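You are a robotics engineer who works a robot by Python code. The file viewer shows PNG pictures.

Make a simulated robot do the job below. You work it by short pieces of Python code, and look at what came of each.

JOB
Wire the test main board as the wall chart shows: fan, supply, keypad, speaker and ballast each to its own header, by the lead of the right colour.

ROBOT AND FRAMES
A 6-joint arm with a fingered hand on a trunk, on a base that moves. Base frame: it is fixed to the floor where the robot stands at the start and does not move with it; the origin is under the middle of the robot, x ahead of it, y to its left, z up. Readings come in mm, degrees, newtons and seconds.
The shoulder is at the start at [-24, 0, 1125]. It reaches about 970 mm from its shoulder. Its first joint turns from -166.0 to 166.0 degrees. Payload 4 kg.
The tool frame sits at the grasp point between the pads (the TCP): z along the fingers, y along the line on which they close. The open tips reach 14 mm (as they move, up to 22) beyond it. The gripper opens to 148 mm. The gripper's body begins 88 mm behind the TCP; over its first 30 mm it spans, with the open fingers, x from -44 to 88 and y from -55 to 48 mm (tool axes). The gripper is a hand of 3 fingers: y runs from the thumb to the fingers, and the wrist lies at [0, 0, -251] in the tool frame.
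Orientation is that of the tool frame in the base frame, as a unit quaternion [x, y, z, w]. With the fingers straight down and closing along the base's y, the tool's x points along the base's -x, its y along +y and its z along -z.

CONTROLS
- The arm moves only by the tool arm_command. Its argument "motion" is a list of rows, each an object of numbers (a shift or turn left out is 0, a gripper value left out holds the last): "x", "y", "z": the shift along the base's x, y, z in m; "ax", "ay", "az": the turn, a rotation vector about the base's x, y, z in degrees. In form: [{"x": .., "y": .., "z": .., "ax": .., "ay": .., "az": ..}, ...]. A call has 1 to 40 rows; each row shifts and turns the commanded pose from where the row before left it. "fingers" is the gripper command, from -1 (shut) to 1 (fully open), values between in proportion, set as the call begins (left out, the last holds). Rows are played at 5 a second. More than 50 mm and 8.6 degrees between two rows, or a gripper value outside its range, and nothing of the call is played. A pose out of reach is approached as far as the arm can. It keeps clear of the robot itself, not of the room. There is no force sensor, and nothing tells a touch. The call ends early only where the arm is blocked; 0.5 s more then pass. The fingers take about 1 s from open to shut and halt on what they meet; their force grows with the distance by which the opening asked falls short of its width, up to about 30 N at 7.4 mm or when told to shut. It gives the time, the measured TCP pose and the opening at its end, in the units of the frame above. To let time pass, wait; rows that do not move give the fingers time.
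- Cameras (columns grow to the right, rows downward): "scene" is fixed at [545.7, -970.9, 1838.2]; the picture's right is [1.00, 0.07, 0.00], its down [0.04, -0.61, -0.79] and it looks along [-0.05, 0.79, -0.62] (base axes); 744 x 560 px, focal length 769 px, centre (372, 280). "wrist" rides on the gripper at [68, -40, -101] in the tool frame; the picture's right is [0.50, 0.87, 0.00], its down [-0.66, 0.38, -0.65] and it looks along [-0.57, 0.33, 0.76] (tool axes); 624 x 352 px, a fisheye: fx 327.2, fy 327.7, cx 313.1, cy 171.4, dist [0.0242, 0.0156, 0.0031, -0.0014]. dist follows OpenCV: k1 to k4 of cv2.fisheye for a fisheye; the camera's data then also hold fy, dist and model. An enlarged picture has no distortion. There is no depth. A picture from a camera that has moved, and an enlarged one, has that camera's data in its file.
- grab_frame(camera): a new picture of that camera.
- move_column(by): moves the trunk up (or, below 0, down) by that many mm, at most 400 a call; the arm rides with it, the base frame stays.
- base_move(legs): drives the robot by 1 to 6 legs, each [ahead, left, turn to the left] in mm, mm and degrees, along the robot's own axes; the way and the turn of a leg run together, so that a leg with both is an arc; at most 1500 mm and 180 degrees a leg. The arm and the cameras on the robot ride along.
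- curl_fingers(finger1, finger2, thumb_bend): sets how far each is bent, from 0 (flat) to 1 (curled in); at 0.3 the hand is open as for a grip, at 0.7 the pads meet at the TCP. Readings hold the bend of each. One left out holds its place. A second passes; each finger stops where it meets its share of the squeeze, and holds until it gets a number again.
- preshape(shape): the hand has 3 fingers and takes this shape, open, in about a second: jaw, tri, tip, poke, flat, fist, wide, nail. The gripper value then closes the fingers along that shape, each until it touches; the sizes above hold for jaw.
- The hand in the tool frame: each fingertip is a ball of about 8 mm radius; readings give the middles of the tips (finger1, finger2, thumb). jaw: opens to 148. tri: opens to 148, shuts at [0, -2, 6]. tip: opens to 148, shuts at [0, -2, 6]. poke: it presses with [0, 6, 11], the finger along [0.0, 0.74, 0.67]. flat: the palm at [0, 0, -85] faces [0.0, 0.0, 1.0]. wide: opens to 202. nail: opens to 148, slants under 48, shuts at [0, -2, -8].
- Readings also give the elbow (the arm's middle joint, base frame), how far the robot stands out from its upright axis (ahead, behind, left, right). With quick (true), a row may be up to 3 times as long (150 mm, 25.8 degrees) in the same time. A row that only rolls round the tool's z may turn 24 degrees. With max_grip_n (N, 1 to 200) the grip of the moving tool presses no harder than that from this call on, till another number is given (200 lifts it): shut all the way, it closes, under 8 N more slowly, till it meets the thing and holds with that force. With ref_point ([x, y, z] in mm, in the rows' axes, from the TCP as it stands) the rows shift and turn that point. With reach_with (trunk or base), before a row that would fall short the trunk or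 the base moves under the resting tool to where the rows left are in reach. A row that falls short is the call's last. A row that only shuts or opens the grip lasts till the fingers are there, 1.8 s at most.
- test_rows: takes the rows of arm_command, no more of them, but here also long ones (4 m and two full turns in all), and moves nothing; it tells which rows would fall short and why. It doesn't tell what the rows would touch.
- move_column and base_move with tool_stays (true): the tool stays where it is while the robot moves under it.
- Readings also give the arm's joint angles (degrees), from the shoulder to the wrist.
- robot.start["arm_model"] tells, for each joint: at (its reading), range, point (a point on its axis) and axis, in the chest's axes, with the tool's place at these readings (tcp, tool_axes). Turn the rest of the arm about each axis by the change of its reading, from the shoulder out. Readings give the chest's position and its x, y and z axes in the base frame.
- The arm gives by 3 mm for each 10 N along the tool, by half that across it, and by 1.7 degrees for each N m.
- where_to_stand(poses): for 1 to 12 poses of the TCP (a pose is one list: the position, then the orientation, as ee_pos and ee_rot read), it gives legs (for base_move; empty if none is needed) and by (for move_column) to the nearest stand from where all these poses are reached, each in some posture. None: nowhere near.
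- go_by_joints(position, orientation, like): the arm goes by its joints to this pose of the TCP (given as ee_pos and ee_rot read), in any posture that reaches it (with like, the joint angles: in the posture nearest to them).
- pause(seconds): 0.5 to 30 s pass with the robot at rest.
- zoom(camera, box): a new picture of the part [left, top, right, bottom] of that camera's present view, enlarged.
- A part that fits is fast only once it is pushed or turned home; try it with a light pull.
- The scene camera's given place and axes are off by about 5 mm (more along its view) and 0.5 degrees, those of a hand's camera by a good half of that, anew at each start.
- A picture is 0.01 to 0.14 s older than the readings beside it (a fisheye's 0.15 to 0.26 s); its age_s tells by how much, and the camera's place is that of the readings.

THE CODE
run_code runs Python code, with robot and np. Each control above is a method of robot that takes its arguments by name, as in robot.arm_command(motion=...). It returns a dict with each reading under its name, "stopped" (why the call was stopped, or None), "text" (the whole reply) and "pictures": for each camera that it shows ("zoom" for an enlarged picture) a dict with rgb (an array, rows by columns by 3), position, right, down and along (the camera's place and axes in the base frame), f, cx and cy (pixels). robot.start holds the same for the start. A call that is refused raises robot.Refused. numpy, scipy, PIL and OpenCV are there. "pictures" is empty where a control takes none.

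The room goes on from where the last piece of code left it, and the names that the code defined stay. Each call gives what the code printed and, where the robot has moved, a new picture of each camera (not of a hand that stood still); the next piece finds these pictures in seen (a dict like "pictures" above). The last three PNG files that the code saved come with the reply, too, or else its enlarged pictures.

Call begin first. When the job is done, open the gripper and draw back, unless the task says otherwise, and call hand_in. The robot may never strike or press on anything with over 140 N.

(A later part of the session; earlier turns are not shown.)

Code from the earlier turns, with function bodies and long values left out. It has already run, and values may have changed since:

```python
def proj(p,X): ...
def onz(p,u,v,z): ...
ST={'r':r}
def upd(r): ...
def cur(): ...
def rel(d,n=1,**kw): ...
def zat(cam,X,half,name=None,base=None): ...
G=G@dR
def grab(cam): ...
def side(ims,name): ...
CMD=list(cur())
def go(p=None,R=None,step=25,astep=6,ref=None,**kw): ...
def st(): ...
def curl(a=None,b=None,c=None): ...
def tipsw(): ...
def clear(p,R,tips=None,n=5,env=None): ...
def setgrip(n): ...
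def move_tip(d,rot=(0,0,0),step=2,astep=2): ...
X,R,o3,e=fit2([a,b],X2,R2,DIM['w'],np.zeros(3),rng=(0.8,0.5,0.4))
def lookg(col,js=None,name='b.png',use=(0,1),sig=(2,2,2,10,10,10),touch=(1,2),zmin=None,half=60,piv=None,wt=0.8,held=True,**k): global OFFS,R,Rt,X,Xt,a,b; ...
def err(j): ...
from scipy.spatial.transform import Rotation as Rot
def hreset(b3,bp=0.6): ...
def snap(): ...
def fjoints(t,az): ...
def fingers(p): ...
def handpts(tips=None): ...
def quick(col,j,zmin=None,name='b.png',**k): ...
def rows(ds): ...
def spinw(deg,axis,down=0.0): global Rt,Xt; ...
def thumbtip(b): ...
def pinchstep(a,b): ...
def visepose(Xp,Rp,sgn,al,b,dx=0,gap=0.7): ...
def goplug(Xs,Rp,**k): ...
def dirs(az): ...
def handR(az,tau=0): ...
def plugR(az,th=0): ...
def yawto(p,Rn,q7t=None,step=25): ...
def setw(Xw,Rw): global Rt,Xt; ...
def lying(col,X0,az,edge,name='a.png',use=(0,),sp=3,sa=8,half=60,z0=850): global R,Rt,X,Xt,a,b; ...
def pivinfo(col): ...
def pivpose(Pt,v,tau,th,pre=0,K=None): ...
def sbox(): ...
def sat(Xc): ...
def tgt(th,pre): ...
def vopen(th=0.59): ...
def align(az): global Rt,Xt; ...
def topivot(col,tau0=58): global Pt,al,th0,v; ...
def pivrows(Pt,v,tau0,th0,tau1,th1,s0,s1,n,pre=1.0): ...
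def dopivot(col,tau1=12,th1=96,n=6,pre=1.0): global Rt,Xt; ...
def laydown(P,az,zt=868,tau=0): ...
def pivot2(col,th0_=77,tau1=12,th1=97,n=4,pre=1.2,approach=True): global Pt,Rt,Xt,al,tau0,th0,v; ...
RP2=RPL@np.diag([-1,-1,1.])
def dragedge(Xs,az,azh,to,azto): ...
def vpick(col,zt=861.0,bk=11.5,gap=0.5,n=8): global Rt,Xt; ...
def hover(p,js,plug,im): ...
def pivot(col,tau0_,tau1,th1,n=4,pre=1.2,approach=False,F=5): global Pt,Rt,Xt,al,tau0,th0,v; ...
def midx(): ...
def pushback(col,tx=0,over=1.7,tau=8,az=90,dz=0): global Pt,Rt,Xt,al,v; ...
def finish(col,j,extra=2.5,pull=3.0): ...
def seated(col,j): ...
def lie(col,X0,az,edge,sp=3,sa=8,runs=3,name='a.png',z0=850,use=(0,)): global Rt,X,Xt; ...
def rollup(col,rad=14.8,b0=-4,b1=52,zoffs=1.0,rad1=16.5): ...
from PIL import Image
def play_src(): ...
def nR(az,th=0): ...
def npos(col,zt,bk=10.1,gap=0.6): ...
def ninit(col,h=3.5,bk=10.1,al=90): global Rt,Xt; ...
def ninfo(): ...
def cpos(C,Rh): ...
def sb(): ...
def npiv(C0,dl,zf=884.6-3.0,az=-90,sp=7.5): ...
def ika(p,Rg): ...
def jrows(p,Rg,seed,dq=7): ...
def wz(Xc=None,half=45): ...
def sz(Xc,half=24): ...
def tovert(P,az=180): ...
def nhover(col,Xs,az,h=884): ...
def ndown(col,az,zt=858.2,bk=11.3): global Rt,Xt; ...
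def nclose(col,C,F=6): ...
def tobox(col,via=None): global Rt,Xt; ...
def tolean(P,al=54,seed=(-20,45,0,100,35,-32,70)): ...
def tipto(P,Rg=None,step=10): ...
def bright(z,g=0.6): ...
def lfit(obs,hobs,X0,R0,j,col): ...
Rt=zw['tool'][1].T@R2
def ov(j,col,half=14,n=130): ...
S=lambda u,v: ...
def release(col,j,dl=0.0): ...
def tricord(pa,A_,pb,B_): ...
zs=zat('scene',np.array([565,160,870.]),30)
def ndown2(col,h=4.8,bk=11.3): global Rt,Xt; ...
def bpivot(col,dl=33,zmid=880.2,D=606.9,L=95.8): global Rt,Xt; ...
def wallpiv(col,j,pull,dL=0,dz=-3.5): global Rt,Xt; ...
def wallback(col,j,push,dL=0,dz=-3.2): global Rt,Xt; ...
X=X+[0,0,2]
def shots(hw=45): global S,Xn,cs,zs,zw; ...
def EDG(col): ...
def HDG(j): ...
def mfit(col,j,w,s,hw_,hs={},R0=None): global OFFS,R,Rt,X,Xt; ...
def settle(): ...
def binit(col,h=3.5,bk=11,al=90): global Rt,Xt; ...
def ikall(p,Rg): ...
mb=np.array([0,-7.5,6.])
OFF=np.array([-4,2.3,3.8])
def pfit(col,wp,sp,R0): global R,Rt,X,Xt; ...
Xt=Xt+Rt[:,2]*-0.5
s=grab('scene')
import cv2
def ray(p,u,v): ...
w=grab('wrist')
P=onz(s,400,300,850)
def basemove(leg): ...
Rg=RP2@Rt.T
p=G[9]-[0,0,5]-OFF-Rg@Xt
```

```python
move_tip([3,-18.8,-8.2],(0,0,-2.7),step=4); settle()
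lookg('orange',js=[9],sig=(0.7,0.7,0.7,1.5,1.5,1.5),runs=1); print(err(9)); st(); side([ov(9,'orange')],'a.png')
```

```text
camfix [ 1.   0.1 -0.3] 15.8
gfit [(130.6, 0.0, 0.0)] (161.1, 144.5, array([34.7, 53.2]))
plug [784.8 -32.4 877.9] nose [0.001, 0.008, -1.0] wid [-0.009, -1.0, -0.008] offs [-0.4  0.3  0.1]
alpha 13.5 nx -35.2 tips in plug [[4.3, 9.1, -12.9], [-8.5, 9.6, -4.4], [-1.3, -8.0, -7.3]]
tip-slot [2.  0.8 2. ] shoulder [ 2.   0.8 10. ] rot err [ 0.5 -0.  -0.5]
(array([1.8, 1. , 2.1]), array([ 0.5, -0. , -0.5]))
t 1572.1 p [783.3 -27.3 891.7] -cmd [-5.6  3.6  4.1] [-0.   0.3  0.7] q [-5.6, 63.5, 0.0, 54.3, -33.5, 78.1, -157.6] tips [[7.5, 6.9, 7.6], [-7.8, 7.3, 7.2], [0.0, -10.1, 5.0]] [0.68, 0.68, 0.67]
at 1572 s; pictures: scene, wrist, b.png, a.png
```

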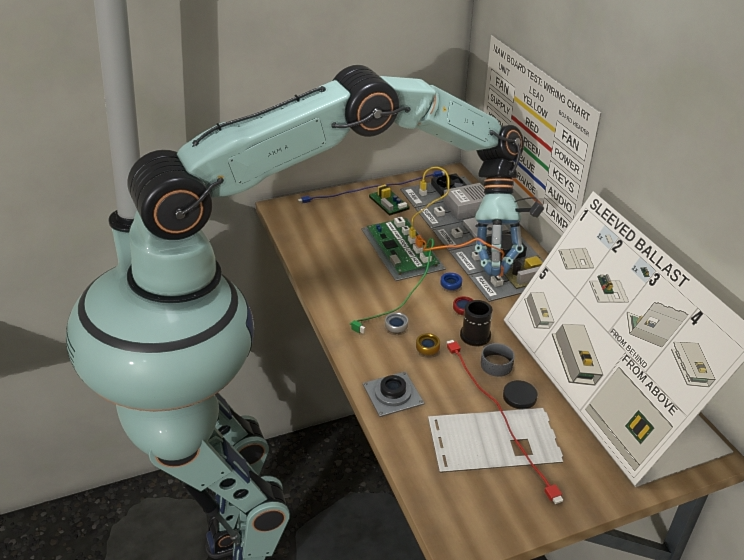

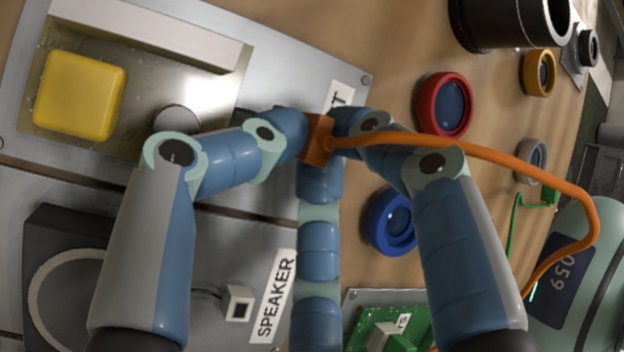

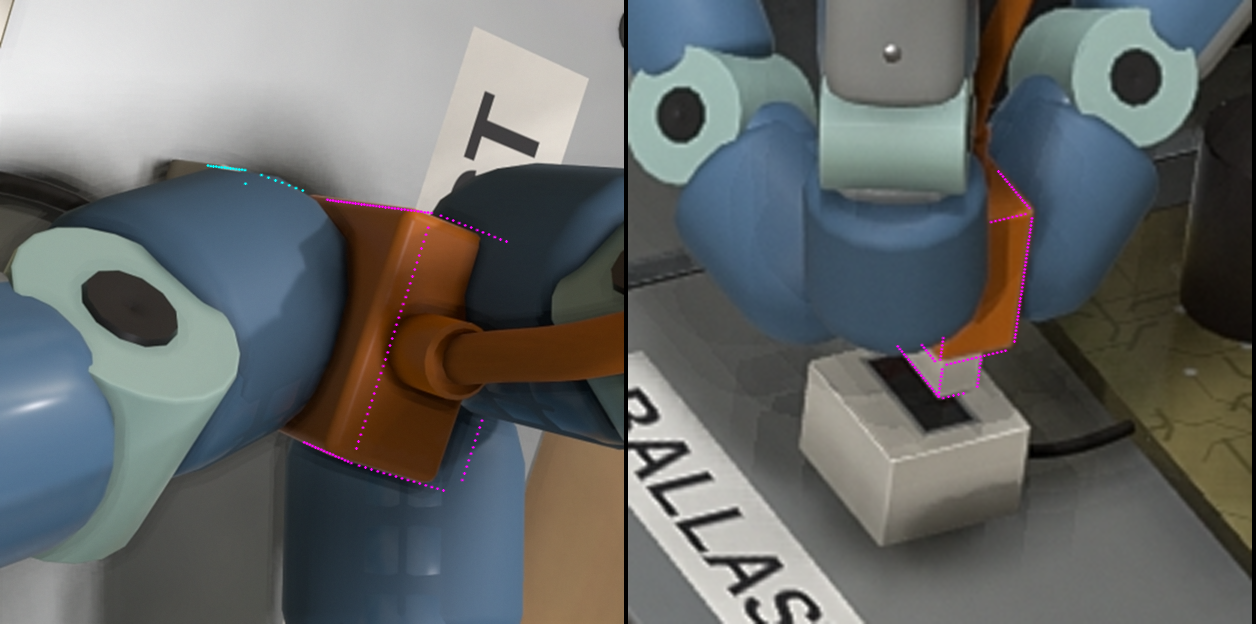

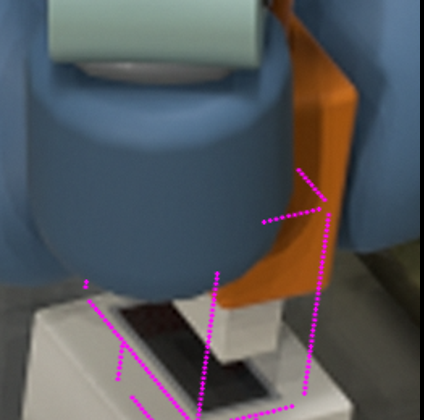

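```python
move_tip([-1.8,-0.6,-0.5]); settle()
def tz(j,half=10,n=75,up=3,sc=6):
    global zs,S
    zs=zat('scene',G[j]+[0,0,up],half); u,v=proj(zs,G[j]+[0,0,up])[0].astype(int); c=(u-n,v-n)
    S=lambda a_,b_:(c[0]+a_/sc,c[1]+b_/sc)
    im=np.array(Image.fromarray(bright(zs,0.8)[c[1]:c[1]+2*n,c[0]:c[0]+2*n]).resize((2*n*sc,2*n*sc),Image.BICUBIC)); 
    P=lambda X_:((proj(zs,X_)[0]-c+0.5)*sc).round()
    return im,P
im,P=tz(9); Image.fromarray(im).save('a.png')
for nm,d in dict(o=[0,0,0],D=[1,0,0],L=[0,1,0],z=[0,0,1],sl=[-3.2,-7.2,0],sr=[3.2,-7.2,0],tl=[-2.5,-6.5,0],tr=[2.5,-6.5,0],hc=[-9,-10,0]).items(): print(nm,P(G[9]+d))
st()
```

```text
o [442. 568.]
D [483. 558.]
L [419. 541.]
z [446. 531.]
sl [470. 792.]
sr [734. 728.]
tl [483. 766.]
tr [690. 716.]
hc [292. 926.]
t 1573.2 p [781.3 -27.8 891.3] -cmd [-5.8  3.7  4.2] [-0.   0.3  0.7] q [-5.5, 63.0, 0.0, 55.2, -33.6, 77.6, -157.4] tips [[7.5, 6.9, 7.6], [-7.8, 7.3, 7.2], [0.0, -10.1, 5.0]] [0.68, 0.68, 0.67]
at 1573 s; pictures: scene, wrist, a.png
```

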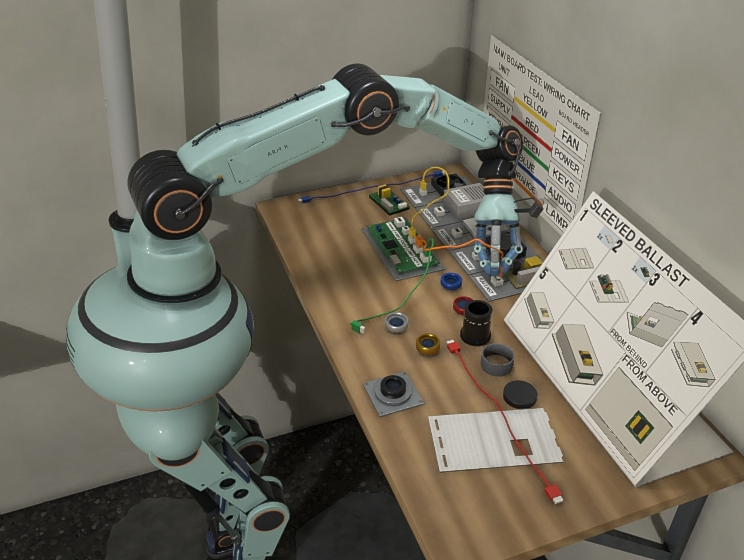

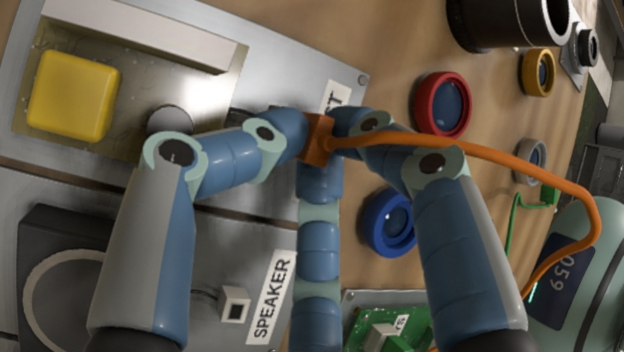

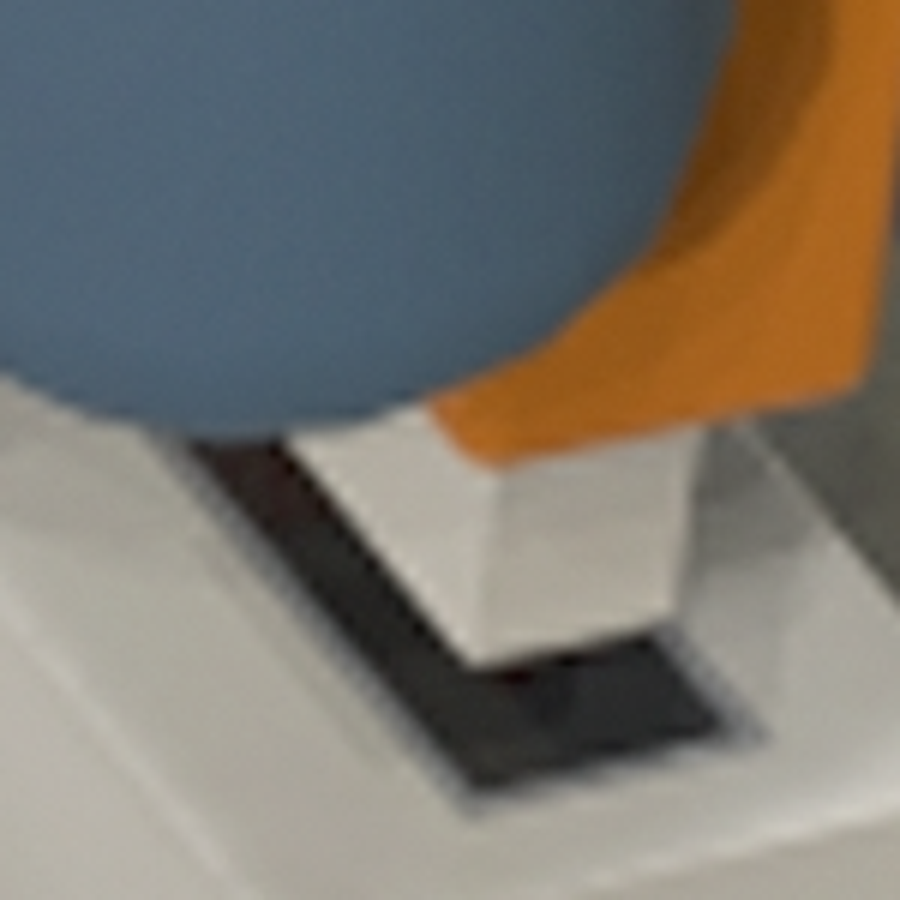

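```python
rel([0,-0.6,0]); ims=[]
for dz in (2.5,2,2):
    rel([0,0,-dz]); settle(); print(cur()[0]-CMD[0],ST['r']['fingertips']); ims.append(ov(9,'orange',n=170))
side(ims,'a.png')
```

```text
[-4.8  6.   6. ] [[7.5, 6.9, 7.6], [-7.8, 7.3, 7.2], [0.0, -10.1, 5.0]]
[-4.8  4.1  5.4] [[7.5, 6.9, 7.6], [-7.8, 7.3, 7.2], [0.0, -10.1, 5.0]]
[-6.   5.4  5.6] [[7.5, 6.9, 7.6], [-7.1, 7.3, 7.2], [0.0, -10.1, 5.0]]
at 1577 s; pictures: scene, wrist, a.png
```

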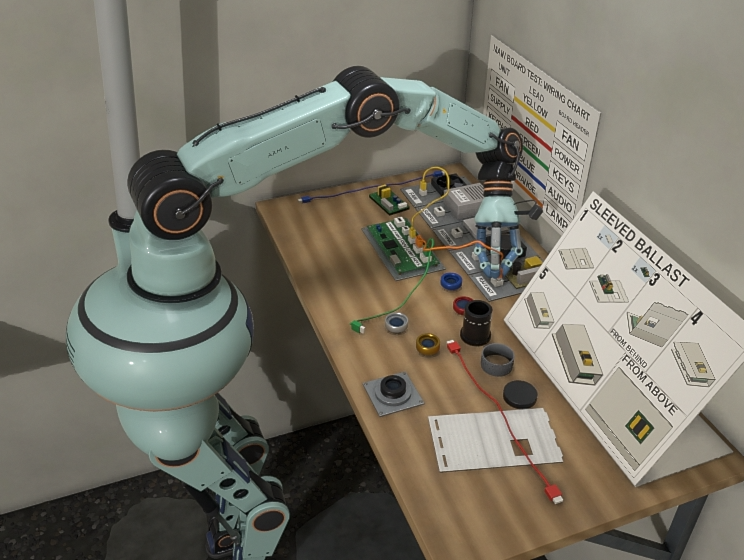

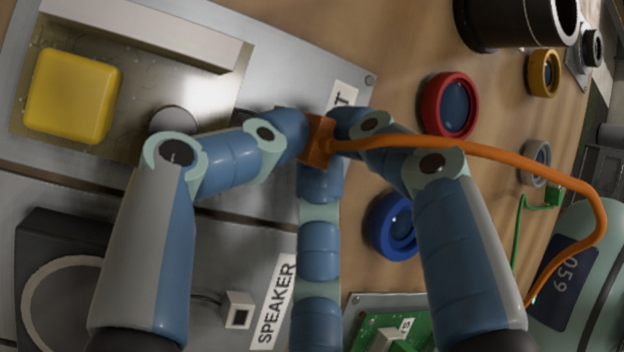

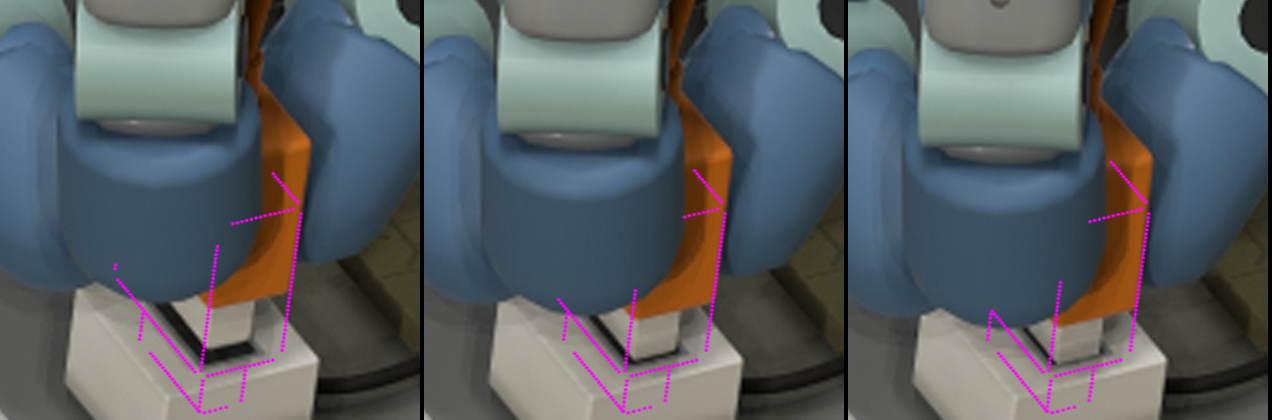

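```python
ims=[]
for dz in (2,2,2):
    rel([0,-0.3,-dz]); settle(); print(cur()[0]-CMD[0],ST['r']['fingertips']); ims.append(ov(9,'orange',n=170))
side(ims,'a.png')
```

```text
[-4.7  4.6  5.6] [[7.5, 6.9, 7.6], [-7.1, 7.3, 7.2], [1.0, -9.9, 3.4]]
[-6.9  5.4  6.8] [[7.7, 5.6, 7.8], [-7.0, 6.5, 6.5], [-0.2, -12.4, 5.1]]
[-3.7  5.6  9. ] [[9.6, 7.4, 8.2], [-6.2, 8.3, 6.0], [-0.7, -10.0, 4.5]]
at 1580 s; pictures: scene, wrist, a.png
```

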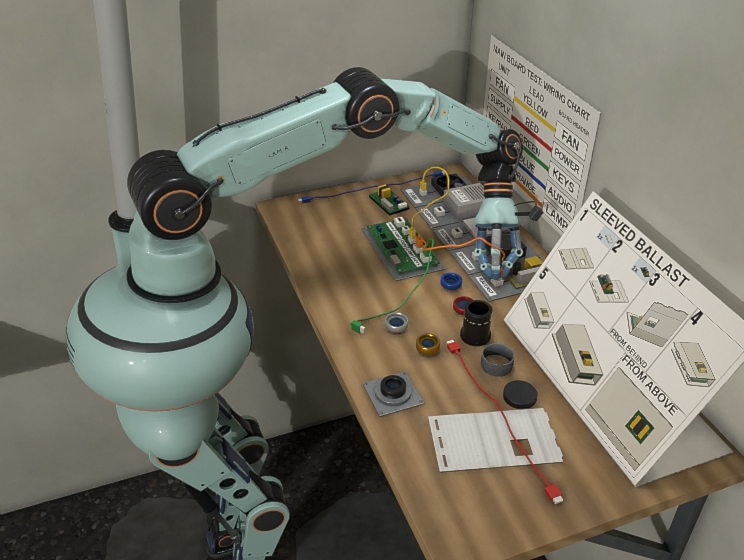

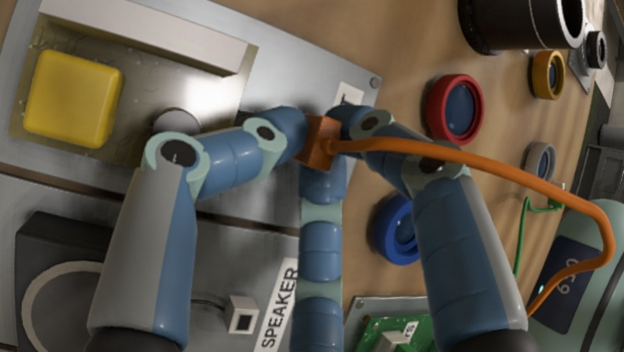

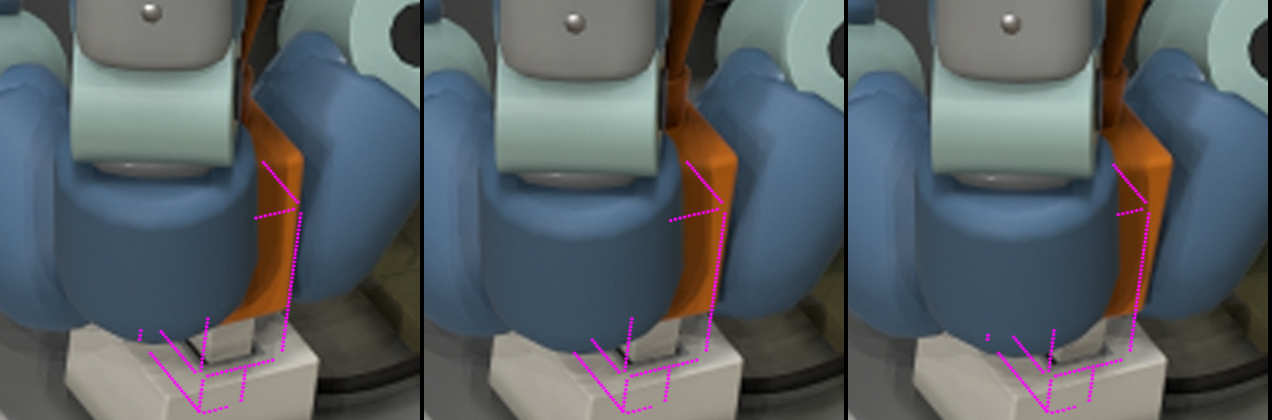

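```python
ims=[]
rel([-1.0,0,3.5],2); settle(); print(cur()[0]-CMD[0],ST['r']['fingertips']); ims.append(ov(9,'orange',n=170))
for b in (0.655,0.64):
    r=curl(None,None,b); rel([-1.2,0,0]); settle(); print(cur()[0]-CMD[0],ST['r']['fingertips'],ST['r']['bend']); ims.append(ov(9,'orange',n=170))
side(ims,'a.png'); side([wz(G[9]+[0,0,15])],'b.png')
```

```text
[-6.7  2.7  5.5] [[8.9, 6.5, 7.8], [-5.8, 7.5, 6.0], [-1.0, -12.2, 4.6]]
[-6.7  4.5  6.6] [[9.1, 6.3, 8.9], [-6.0, 5.9, 5.5], [0.2, -17.2, 4.9]] [0.67, 0.7, 0.64]
[-6.   3.3  4.8] [[10.3, 4.8, 9.1], [-5.6, 4.8, 6.1], [-0.6, -18.0, 4.8]] [0.67, 0.7, 0.63]
at 1586 s; pictures: scene, wrist, a.png, b.png
```

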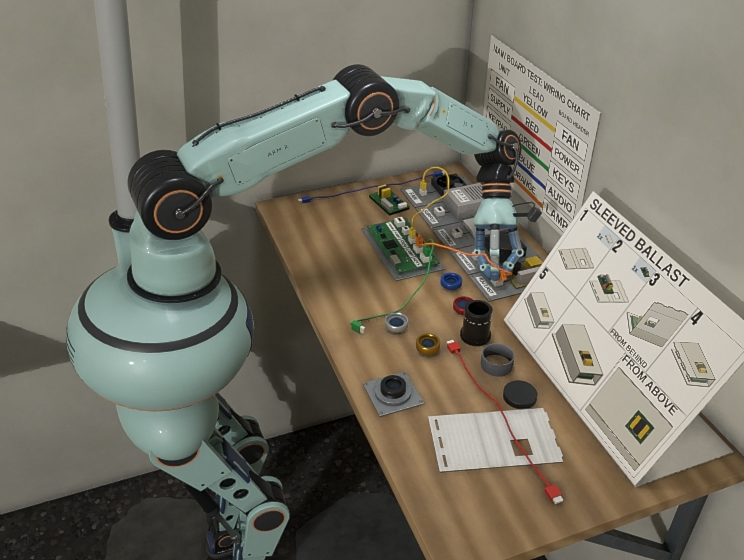

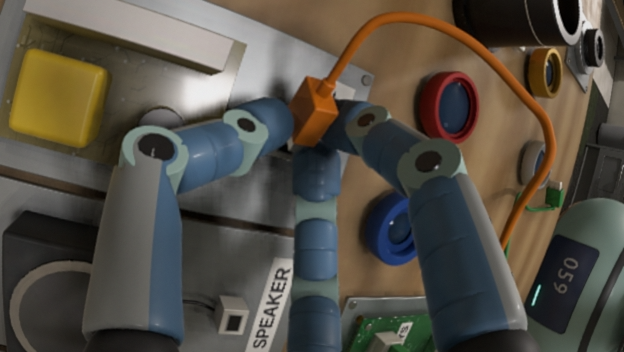

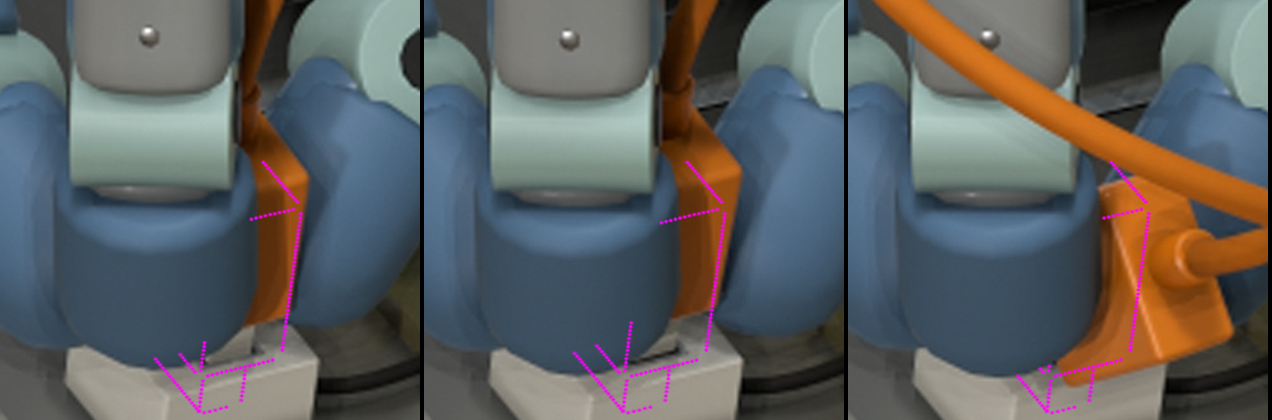

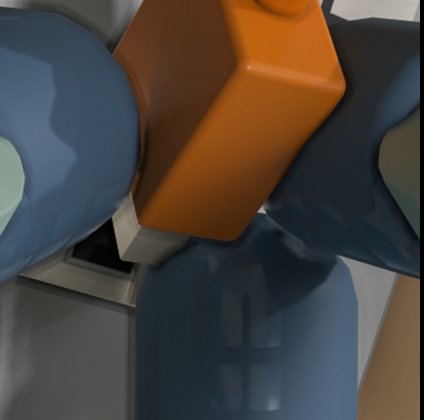

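```python
Rp=plugR(90,45); setw(G[9]+[0,-3,5],Rp); shots(45); st()
```

```text
t 1586.4 p [777.7 -29.8 882.9] -cmd [-6.   3.3  4.8] [0.1 0.4 0.6] q [-5.4, 63.3, 0.0, 56.3, -33.8, 76.5, -156.7] tips [[10.3, 4.8, 9.1], [-5.6, 4.8, 6.1], [-0.6, -18.0, 4.8]] [0.67, 0.7, 0.63]
at 1586 s; pictures: a.png, b.png
```

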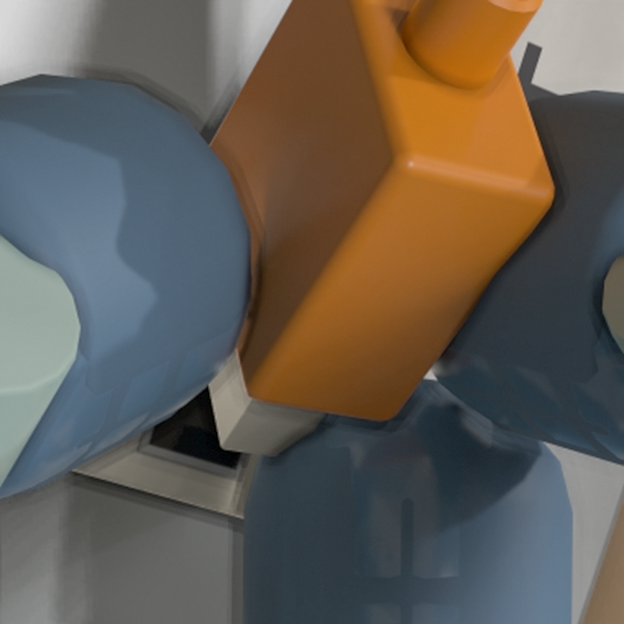

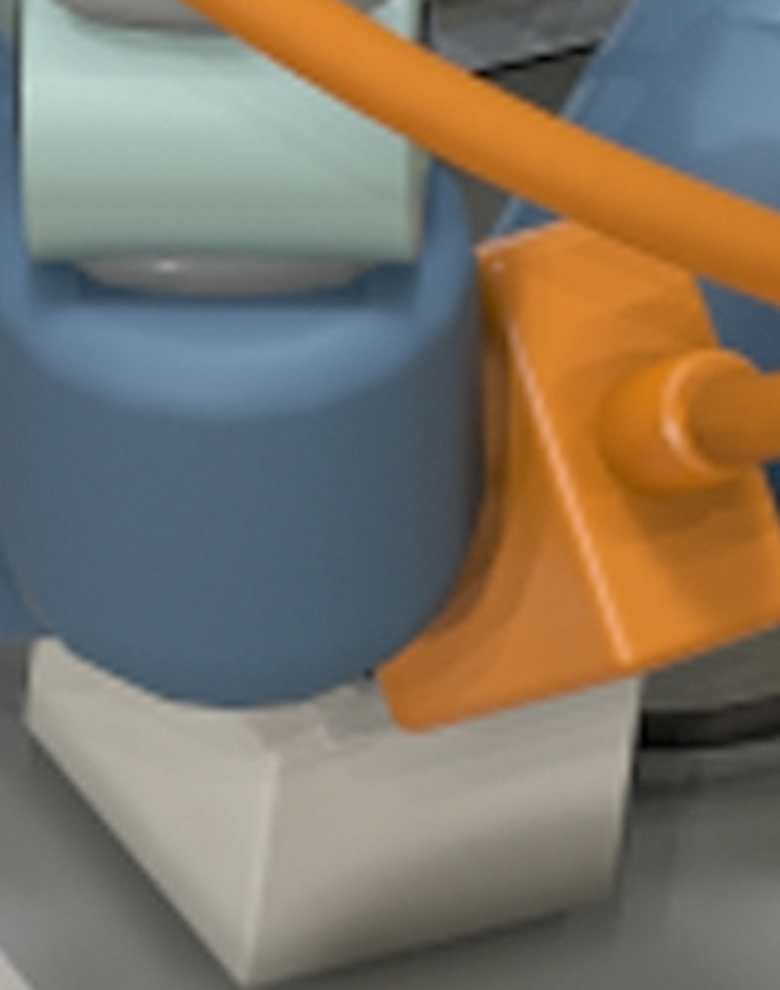

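```python
pfit('orange',[([-9.4,-4.8,-20.0],(408,162)),([-9.4,4.8,-20.0],(551,195)),([-9.4,-4.8,-0.2],(250,397)),([-9.4,4.8,-0.2],(395,417)),([-6.5,-2.5,8],(222,448))],
 [([-9.4,4.8,-20],(485,252)),([9.4,4.8,-20],(625,666)),([9.4,4.8,-0.2],(408,729))],Rp)
print('tip',X+8*R[:,2]-G[9],'corners',[(X+R@np.array(c)-G[9]).round(1).tolist() for c in ([9.6,0,0],[6.5,0,8],[-6.5,0,8],[0,0,-10])])
print(tipsw()-G[9])
for tau in (30,20,10,0,-10):
  for az in (90,100):
    Rg=handR(az,tau); C=X-12*R[:,2]; print(tau,az,ikall(C-Rg@mb,Rg),clear(C-Rg@mb,Rg,n=2))
```

```text
res [-0.7 -0.3  2.1 -0.4 -0.4  0.3 -0.4  0.5 -0.6  0.1 -0.4 -0.5  1.5 -0.1 -1.1  1. ] cam [ 0.3  0.9  1.1 -0.1 -0.1 -0.2]
X [783.6 -36.5 873.4] nose [-0.1  0.7 -0.7] x [ 0.1 -0.7 -0.7]
tips [[-5.5, 12.7, -9.3], [-10.6, 10.1, 5.8], [-3.6, -11.3, -0.5]] alpha 80.10787608558405
tip [0.  2.4 0. ] corners [[1.9, -9.8, -1.4], [0.7, -2.0, -4.7], [-0.7, 6.9, 4.8], [1.8, -10.5, 12.4]]
[[-11.8  -9.5  14.6]
 [-11.2   5.3   7.9]
 [ 11.3  -0.9   7.4]]
30 90 [[-3.0, 52.0, 0.0, 77.0, -39.0, 54.0, -151.0]] [('f2.0', 'sballast', 2.3), ('f3.1', 'ballast', 6.3)]
30 100 [[-3.0, 49.0, 0.0, 84.0, -44.0, 47.0, -155.0]] [('f2.0', 'sballast', 2.5), ('f3.0', 'sballast', 6.2)]
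20 90 [[0.0, 50.0, 0.0, 78.0, -27.0, 49.0, -163.0]] [('f2.0', 'sballast', 3.2), ('f3.1', 'ballast', 5.9)]
20 100 [[1.0, 48.0, 0.0, 82.0, -29.0, 44.0, -170.0]] [('f2.0', 'sballast', 3.3), ('f3.0', 'sballast', 6.3)]
10 90 [] [('f2.0', 'sballast', 4.1), ('f3.1', 'ballast', 5.5)]
10 100 [] [('f2.0', 'sballast', 4.3), ('f3.0', 'sballast', 6.5)]
0 90 [[9.0, 50.0, 0.0, 76.0, 1.0, 49.0, 170.0]] [('cam', 'sign', -6.1), ('f2.0', 'sballast', 5.1)]
0 100 [[9.0, 50.0, 0.0, 76.0, 1.0, 49.0, 160.0]] [('cam', 'sign', 1.3), ('f2.0', 'sballast', 5.2)]
-10 90 [[13.0, 51.0, 0.0, 73.0, 14.0, 53.0, 158.0]] [('cam', 'sign', -20.0), ('wr', 'sign', -19.5)]
-10 100 [[13.0, 52.0, 0.0, 71.0, 13.0, 56.0, 150.0]] [('wr', 'sign', -20.1), ('cam', 'sign', -17.4)]
at 1586 s; pictures: none, as the robot has not moved
```

```python
ims=[]
Xw,Rw=CMD[0]+CMD[1]@Xt,CMD[1]@Rt    # plug in commanded coordinates
curl(0.70,0.70,0.62); rel([-1.6,0,0.5]); settle(); print(ST['r']['fingertips']); ims+=[sat(G[9]+[0,-8,12]),snap()]
y=Rw[:,1]; al_=62; zt_=Rw[:,2]*np.cos(np.radians(al_))+Rw[:,0]*np.sin(np.radians(al_)); Rg=np.stack([np.cross(y,zt_),y,zt_],1)
C=Xw+Rw@np.array([2.3,0,-11.3]); m=np.array([0,4.7-7.2-5-1.6,6.3])
print(Rg,ikall(C-Rg@m,Rg),clear(C+OFF-Rg@m,Rg,n=4)); side(ims,'a.png')
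```

```text
[[8.6, 5.0, 6.8], [-6.7, 4.6, 6.1], [0.0, -20.2, 5.2]]
[[ 0.1 -1.   0.1]
 [-1.  -0.1 -0.3]
 [ 0.3 -0.  -1. ]] [] [('f2.0', 'sballast', -0.8), ('f3.1', 'ballast', 2.8), ('f3.0', 'sballast', 3.9), ('f3.0', 'ballast', 4.9)]
at 1589 s; pictures: scene, wrist, a.png
```

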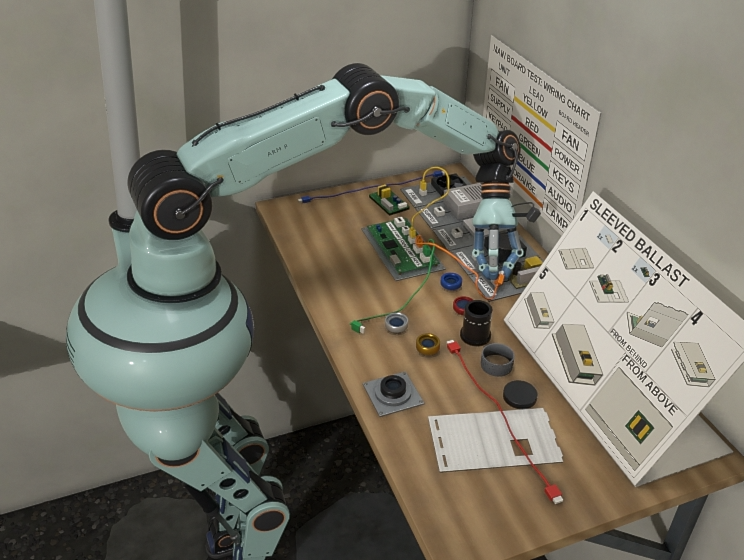

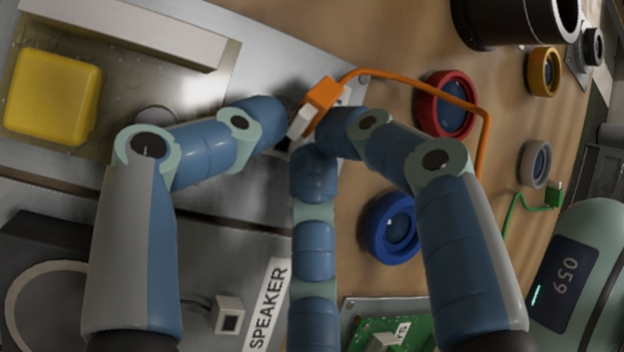

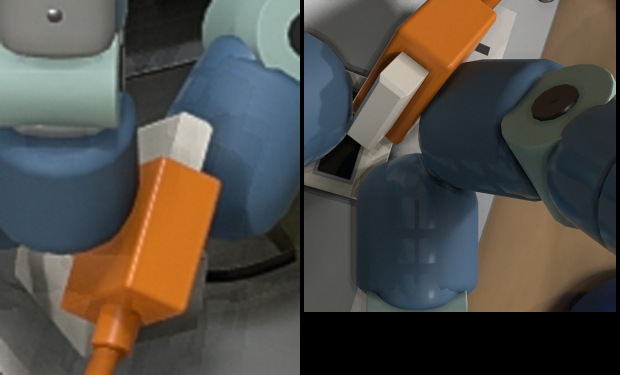

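```python
rel([0,3,10],2); rel([0,5,50],4); go(CMD[0]+[-20,10,20],handR(90,30),step=12); settle(); st()
z=zat('scene',np.array([750,-30,860.]),90); Image.fromarray(z['rgb']).save('a.png')
```

```text
t 1592.9 p [757.2 -10.  962.5] -cmd [-4.9  5.1  3.9] [-0.   0.2  0.4] q [-6.7, 42.1, 0.0, 82.8, -36.4, 58.8, -152.2] tips [[8.6, 5.0, 6.8], [-6.7, 4.6, 6.1], [0.5, -22.9, 5.8]] [0.69, 0.7, 0.63]
at 1593 s; pictures: scene, wrist, a.png
```

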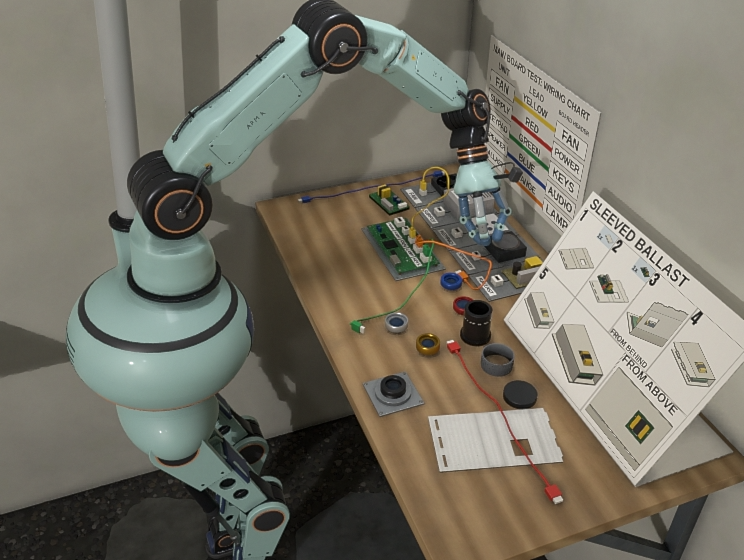

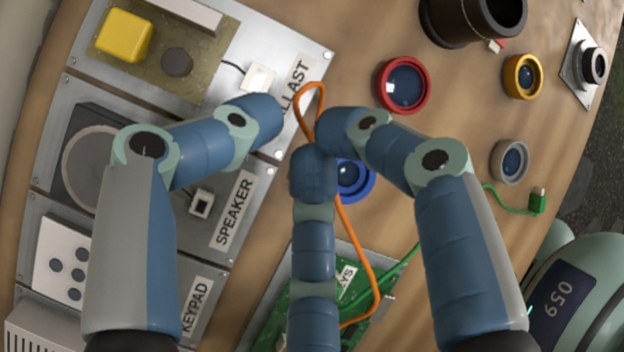

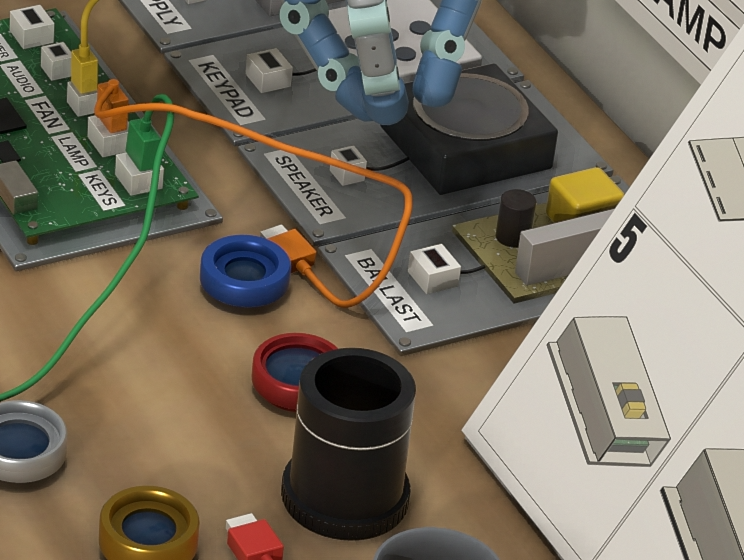

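```python
go([725,10,1010],handR(60,0),step=15,astep=8); go([725,20,1010],handR(-30,0),step=15,astep=8); go([725,30,1000],handR(-70,0),step=15,astep=8); curl(0.55,0.55,0.5); settle(); st()
w=zat('wrist',np.array([735,10,880.]),170); s=zat('scene',np.array([735,10,880.]),70)
Image.fromarray(w['rgb']).save('a.png'); Image.fromarray(s['rgb']).save('b.png')
```

```text
t 1600.9 p [ 719.5   33.8 1005. ] -cmd [-5.5  3.8  5. ] [0.1 0.2 0.4] q [1.4, 30.4, 0.0, 90.9, 0.2, 53.3, -22.3] tips [[21.2, 11.5, 6.6], [-21.0, 11.7, 5.5], [0.1, -44.8, 6.2]] [0.61, 0.61, 0.51]
at 1601 s; pictures: scene, wrist, a.png, b.png
```

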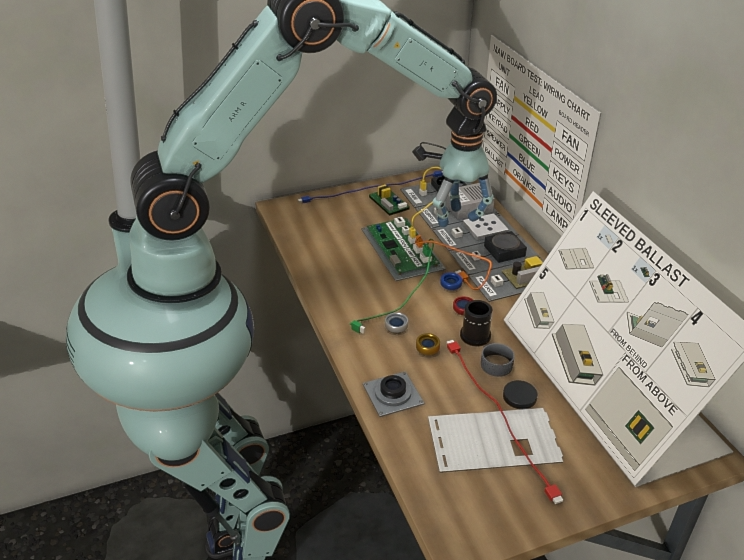

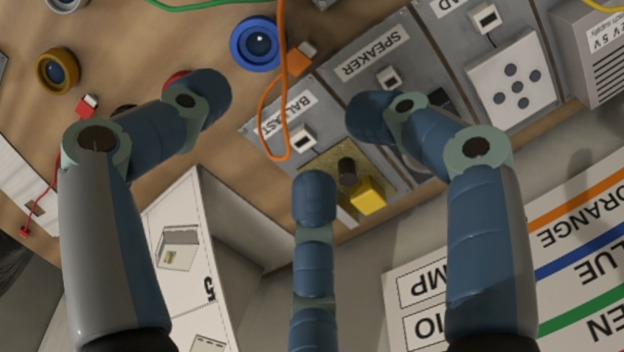

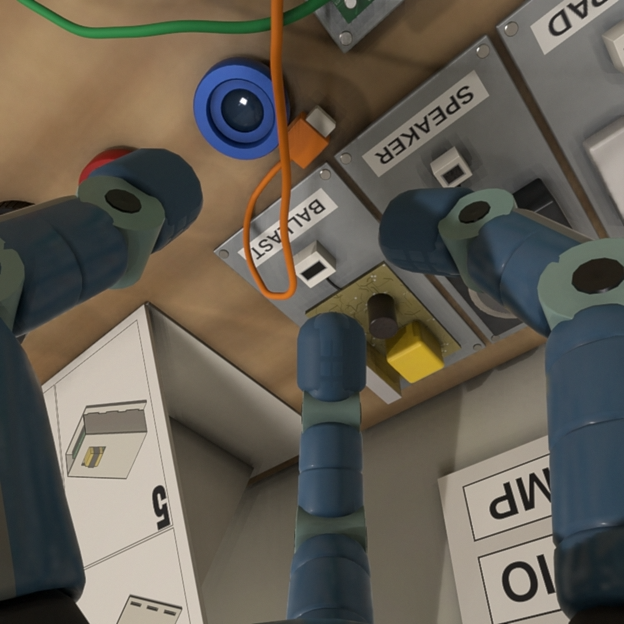

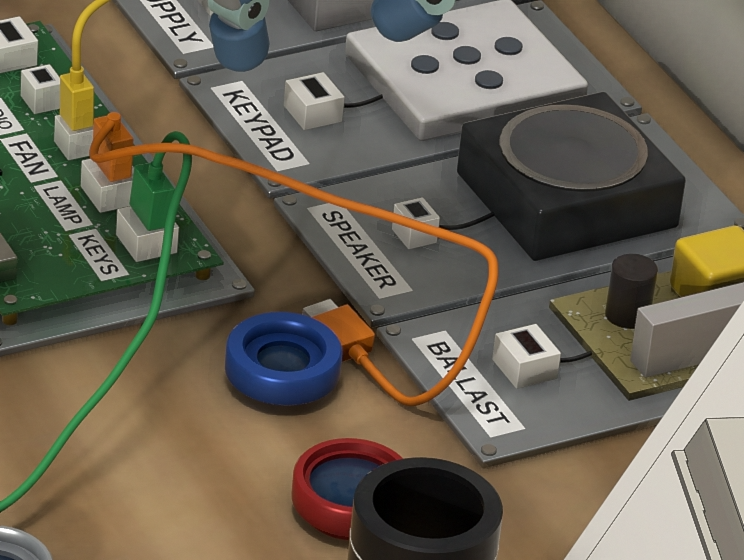

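```python
tricord(s,[(362,358),(385,388),(412,402),(445,385),(470,350),(485,305),(492,265),(470,243),(420,225),(350,203),(280,178),(200,152)],w,[(280,166),(258,188),(247,220),(248,255),(258,283),(275,297),(291,290),(290,265),(284,225),(286,180),(283,140),(278,80),(277,0)])
```

```text
(362, 358) [726.  -5. 855.] [0.1 0.1]
(385, 388) [733. -13. 844.] [0. 0.]
(412, 402) [742. -21. 840.] [0. 0.]
(445, 385) [740. -46. 867.] [0. 0.]
(470, 350) [748. -48. 884.] [0.1 0.1]
(485, 305) [755. -44. 901.] [0. 0.]
(492, 265) [764. -30. 908.] [0.4 0.4]
(470, 243) [753. -31. 922.] [0. 0.]
(420, 225) [735. -24. 930.] [0.1 0.1]
(350, 203) [714.  -6. 933.] [0. 0.]
(280, 178) [700.  26. 928.] [0.1 0.1]
(200, 152) [676.  47. 932.] [0. 0.]
at 1601 s; pictures: none, as the robot has not moved
```

```python
setgrip(6); curl(0.66,0.66,0.55); curl(0.70,0.70,0.55)
OFF=np.array([-5,3.6,4.5]); Rg=handR(-45,0); Cc=np.array([742,-22,927.])
go(Cc+[0,0,22]-OFF,Rg,ref=[0,-14,5],step=12); settle()
w=zat('wrist',Cc,110); s=zat('scene',Cc,45); side([w['rgb'],s['rgb']],'a.png'); print(proj(w,Cc),proj(s,Cc))
```

```text
[[325.4 335.8]] [[370.1 280.4]]
at 1607 s; pictures: scene, wrist, a.png
```

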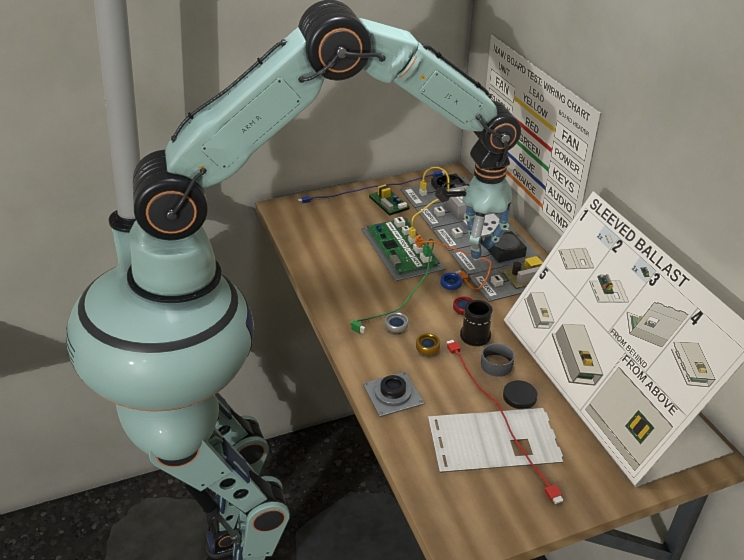

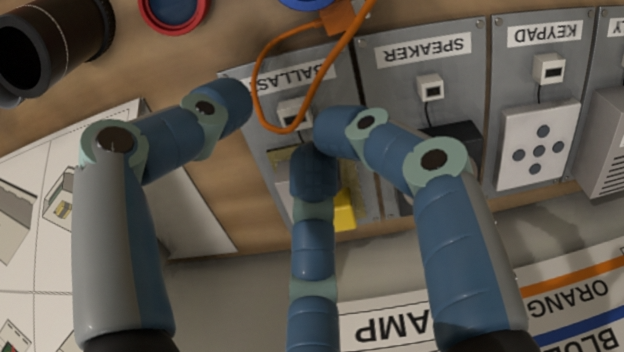

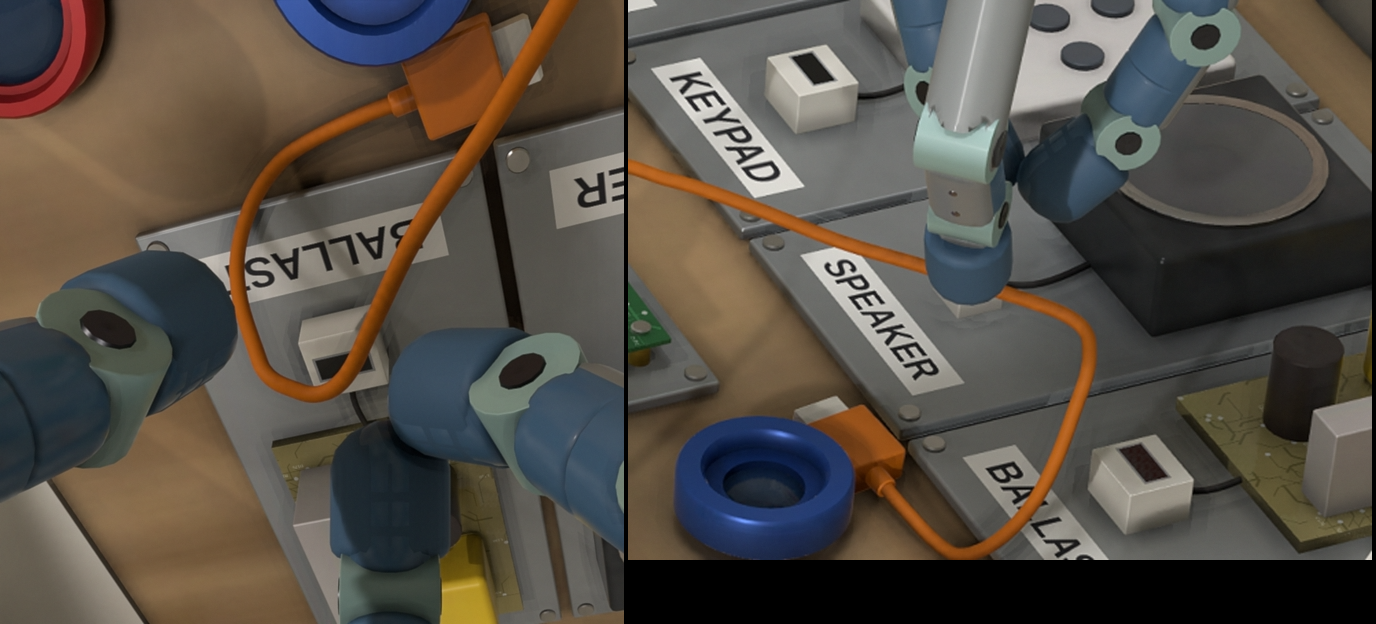

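```python
tricord(s,[(172,220),(272,260),(392,298),(447,318),(462,350),(448,420)],w,[(565,0),(500,105),(450,185),(405,270),(365,350),(345,382),(315,395),(280,385),(255,350),(238,270)]); print(tipsw())
```

```text
(172, 220) [708.  18. 927.] [0.1 0.1]
(272, 260) [728.   1. 921.] [0.1 0.1]
(392, 298) [741. -34. 930.] [0. 0.]
(447, 318) [760. -30. 917.] [0. 0.]
(462, 350) [766. -28. 904.] [0. 0.]
(448, 420) [755. -45. 897.] [0. 0.]
[[747.5  -2.1 947.7]
 [758.1 -11.8 947. ]
 [724.7 -36.4 948.9]]
at 1607 s; pictures: none, as the robot has not moved
```

```python
print([onz(w,*u,924).round() for u in [(450,185),(405,270),(365,350),(345,382)]])
Cc=onz(w,385,310,924); print(Cc)
go(Cc+[0,0,12]-OFF,Rg,ref=[0,-12,5],step=8); go(Cc+[0,0,-1]-OFF,Rg,ref=[0,-12,5],step=6); settle(); ims=[snap(),sat(Cc)]
curl(None,None,0.76); r=curl(None,None,0.76); print(r['fingertips'],r['bend']); ims+=[snap(),sat(Cc)]; side(ims,'a.png')
```

```text
[array([722.,   5., 924.]), array([735.,  -6., 924.]), array([748., -16., 924.]), array([754., -22., 924.])]
[741.2 -10.8 924. ]
[[8.3, 5.5, 6.2], [-8.1, 5.1, 7.4], [0.1, -5.4, 4.0]] [0.69, 0.69, 0.69]
at 1611 s; pictures: scene, wrist, a.png
```

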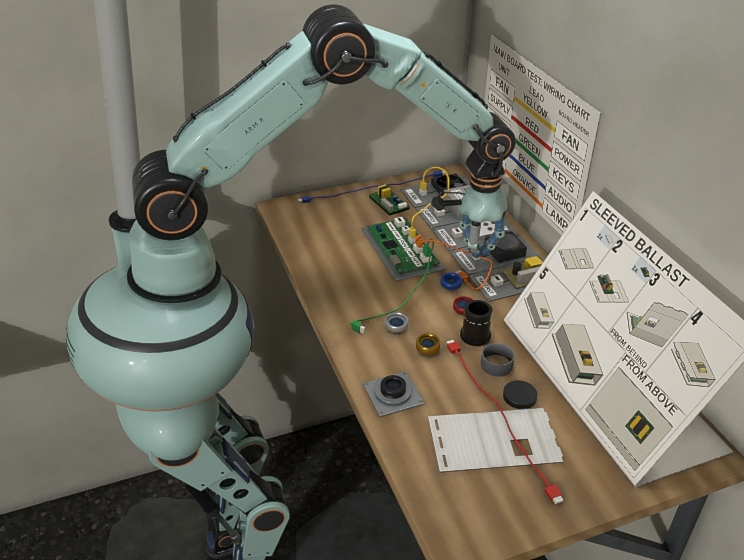

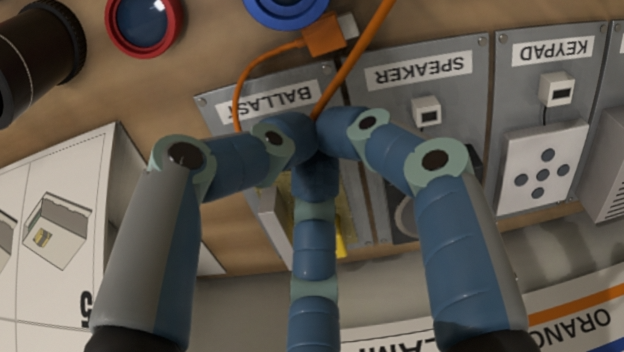

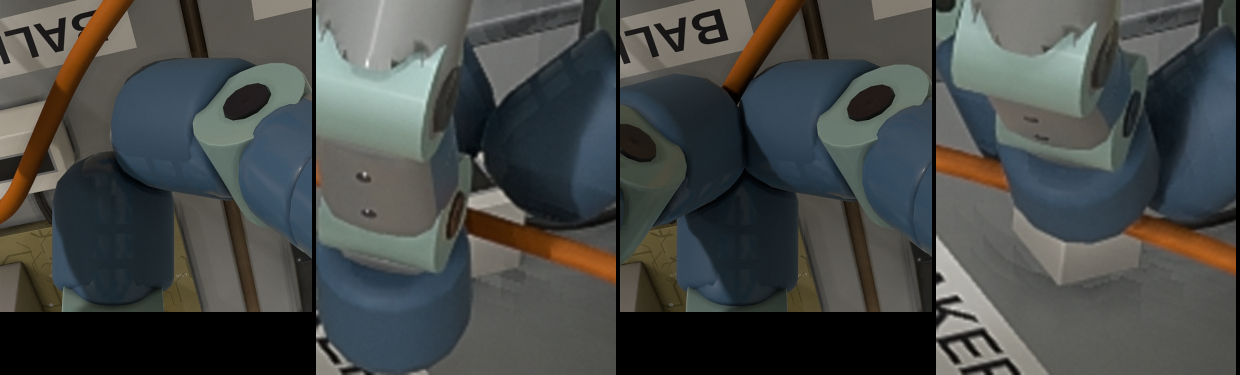

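```python
curl(0.70,0.70,0.57); rel([0,0,-7.5],2); settle(); ims=[snap(),sat(Cc)]
curl(None,None,0.76); r=curl(None,None,0.76); print(r['fingertips'],r['bend']); ims+=[snap(),sat(Cc)]; side(ims,'a.png')
```

```text
[[7.9, 6.1, 6.1], [-8.5, 5.5, 5.6], [-0.1, -5.8, 2.8]] [0.69, 0.69, 0.71]
at 1618 s; pictures: scene, wrist, a.png
```

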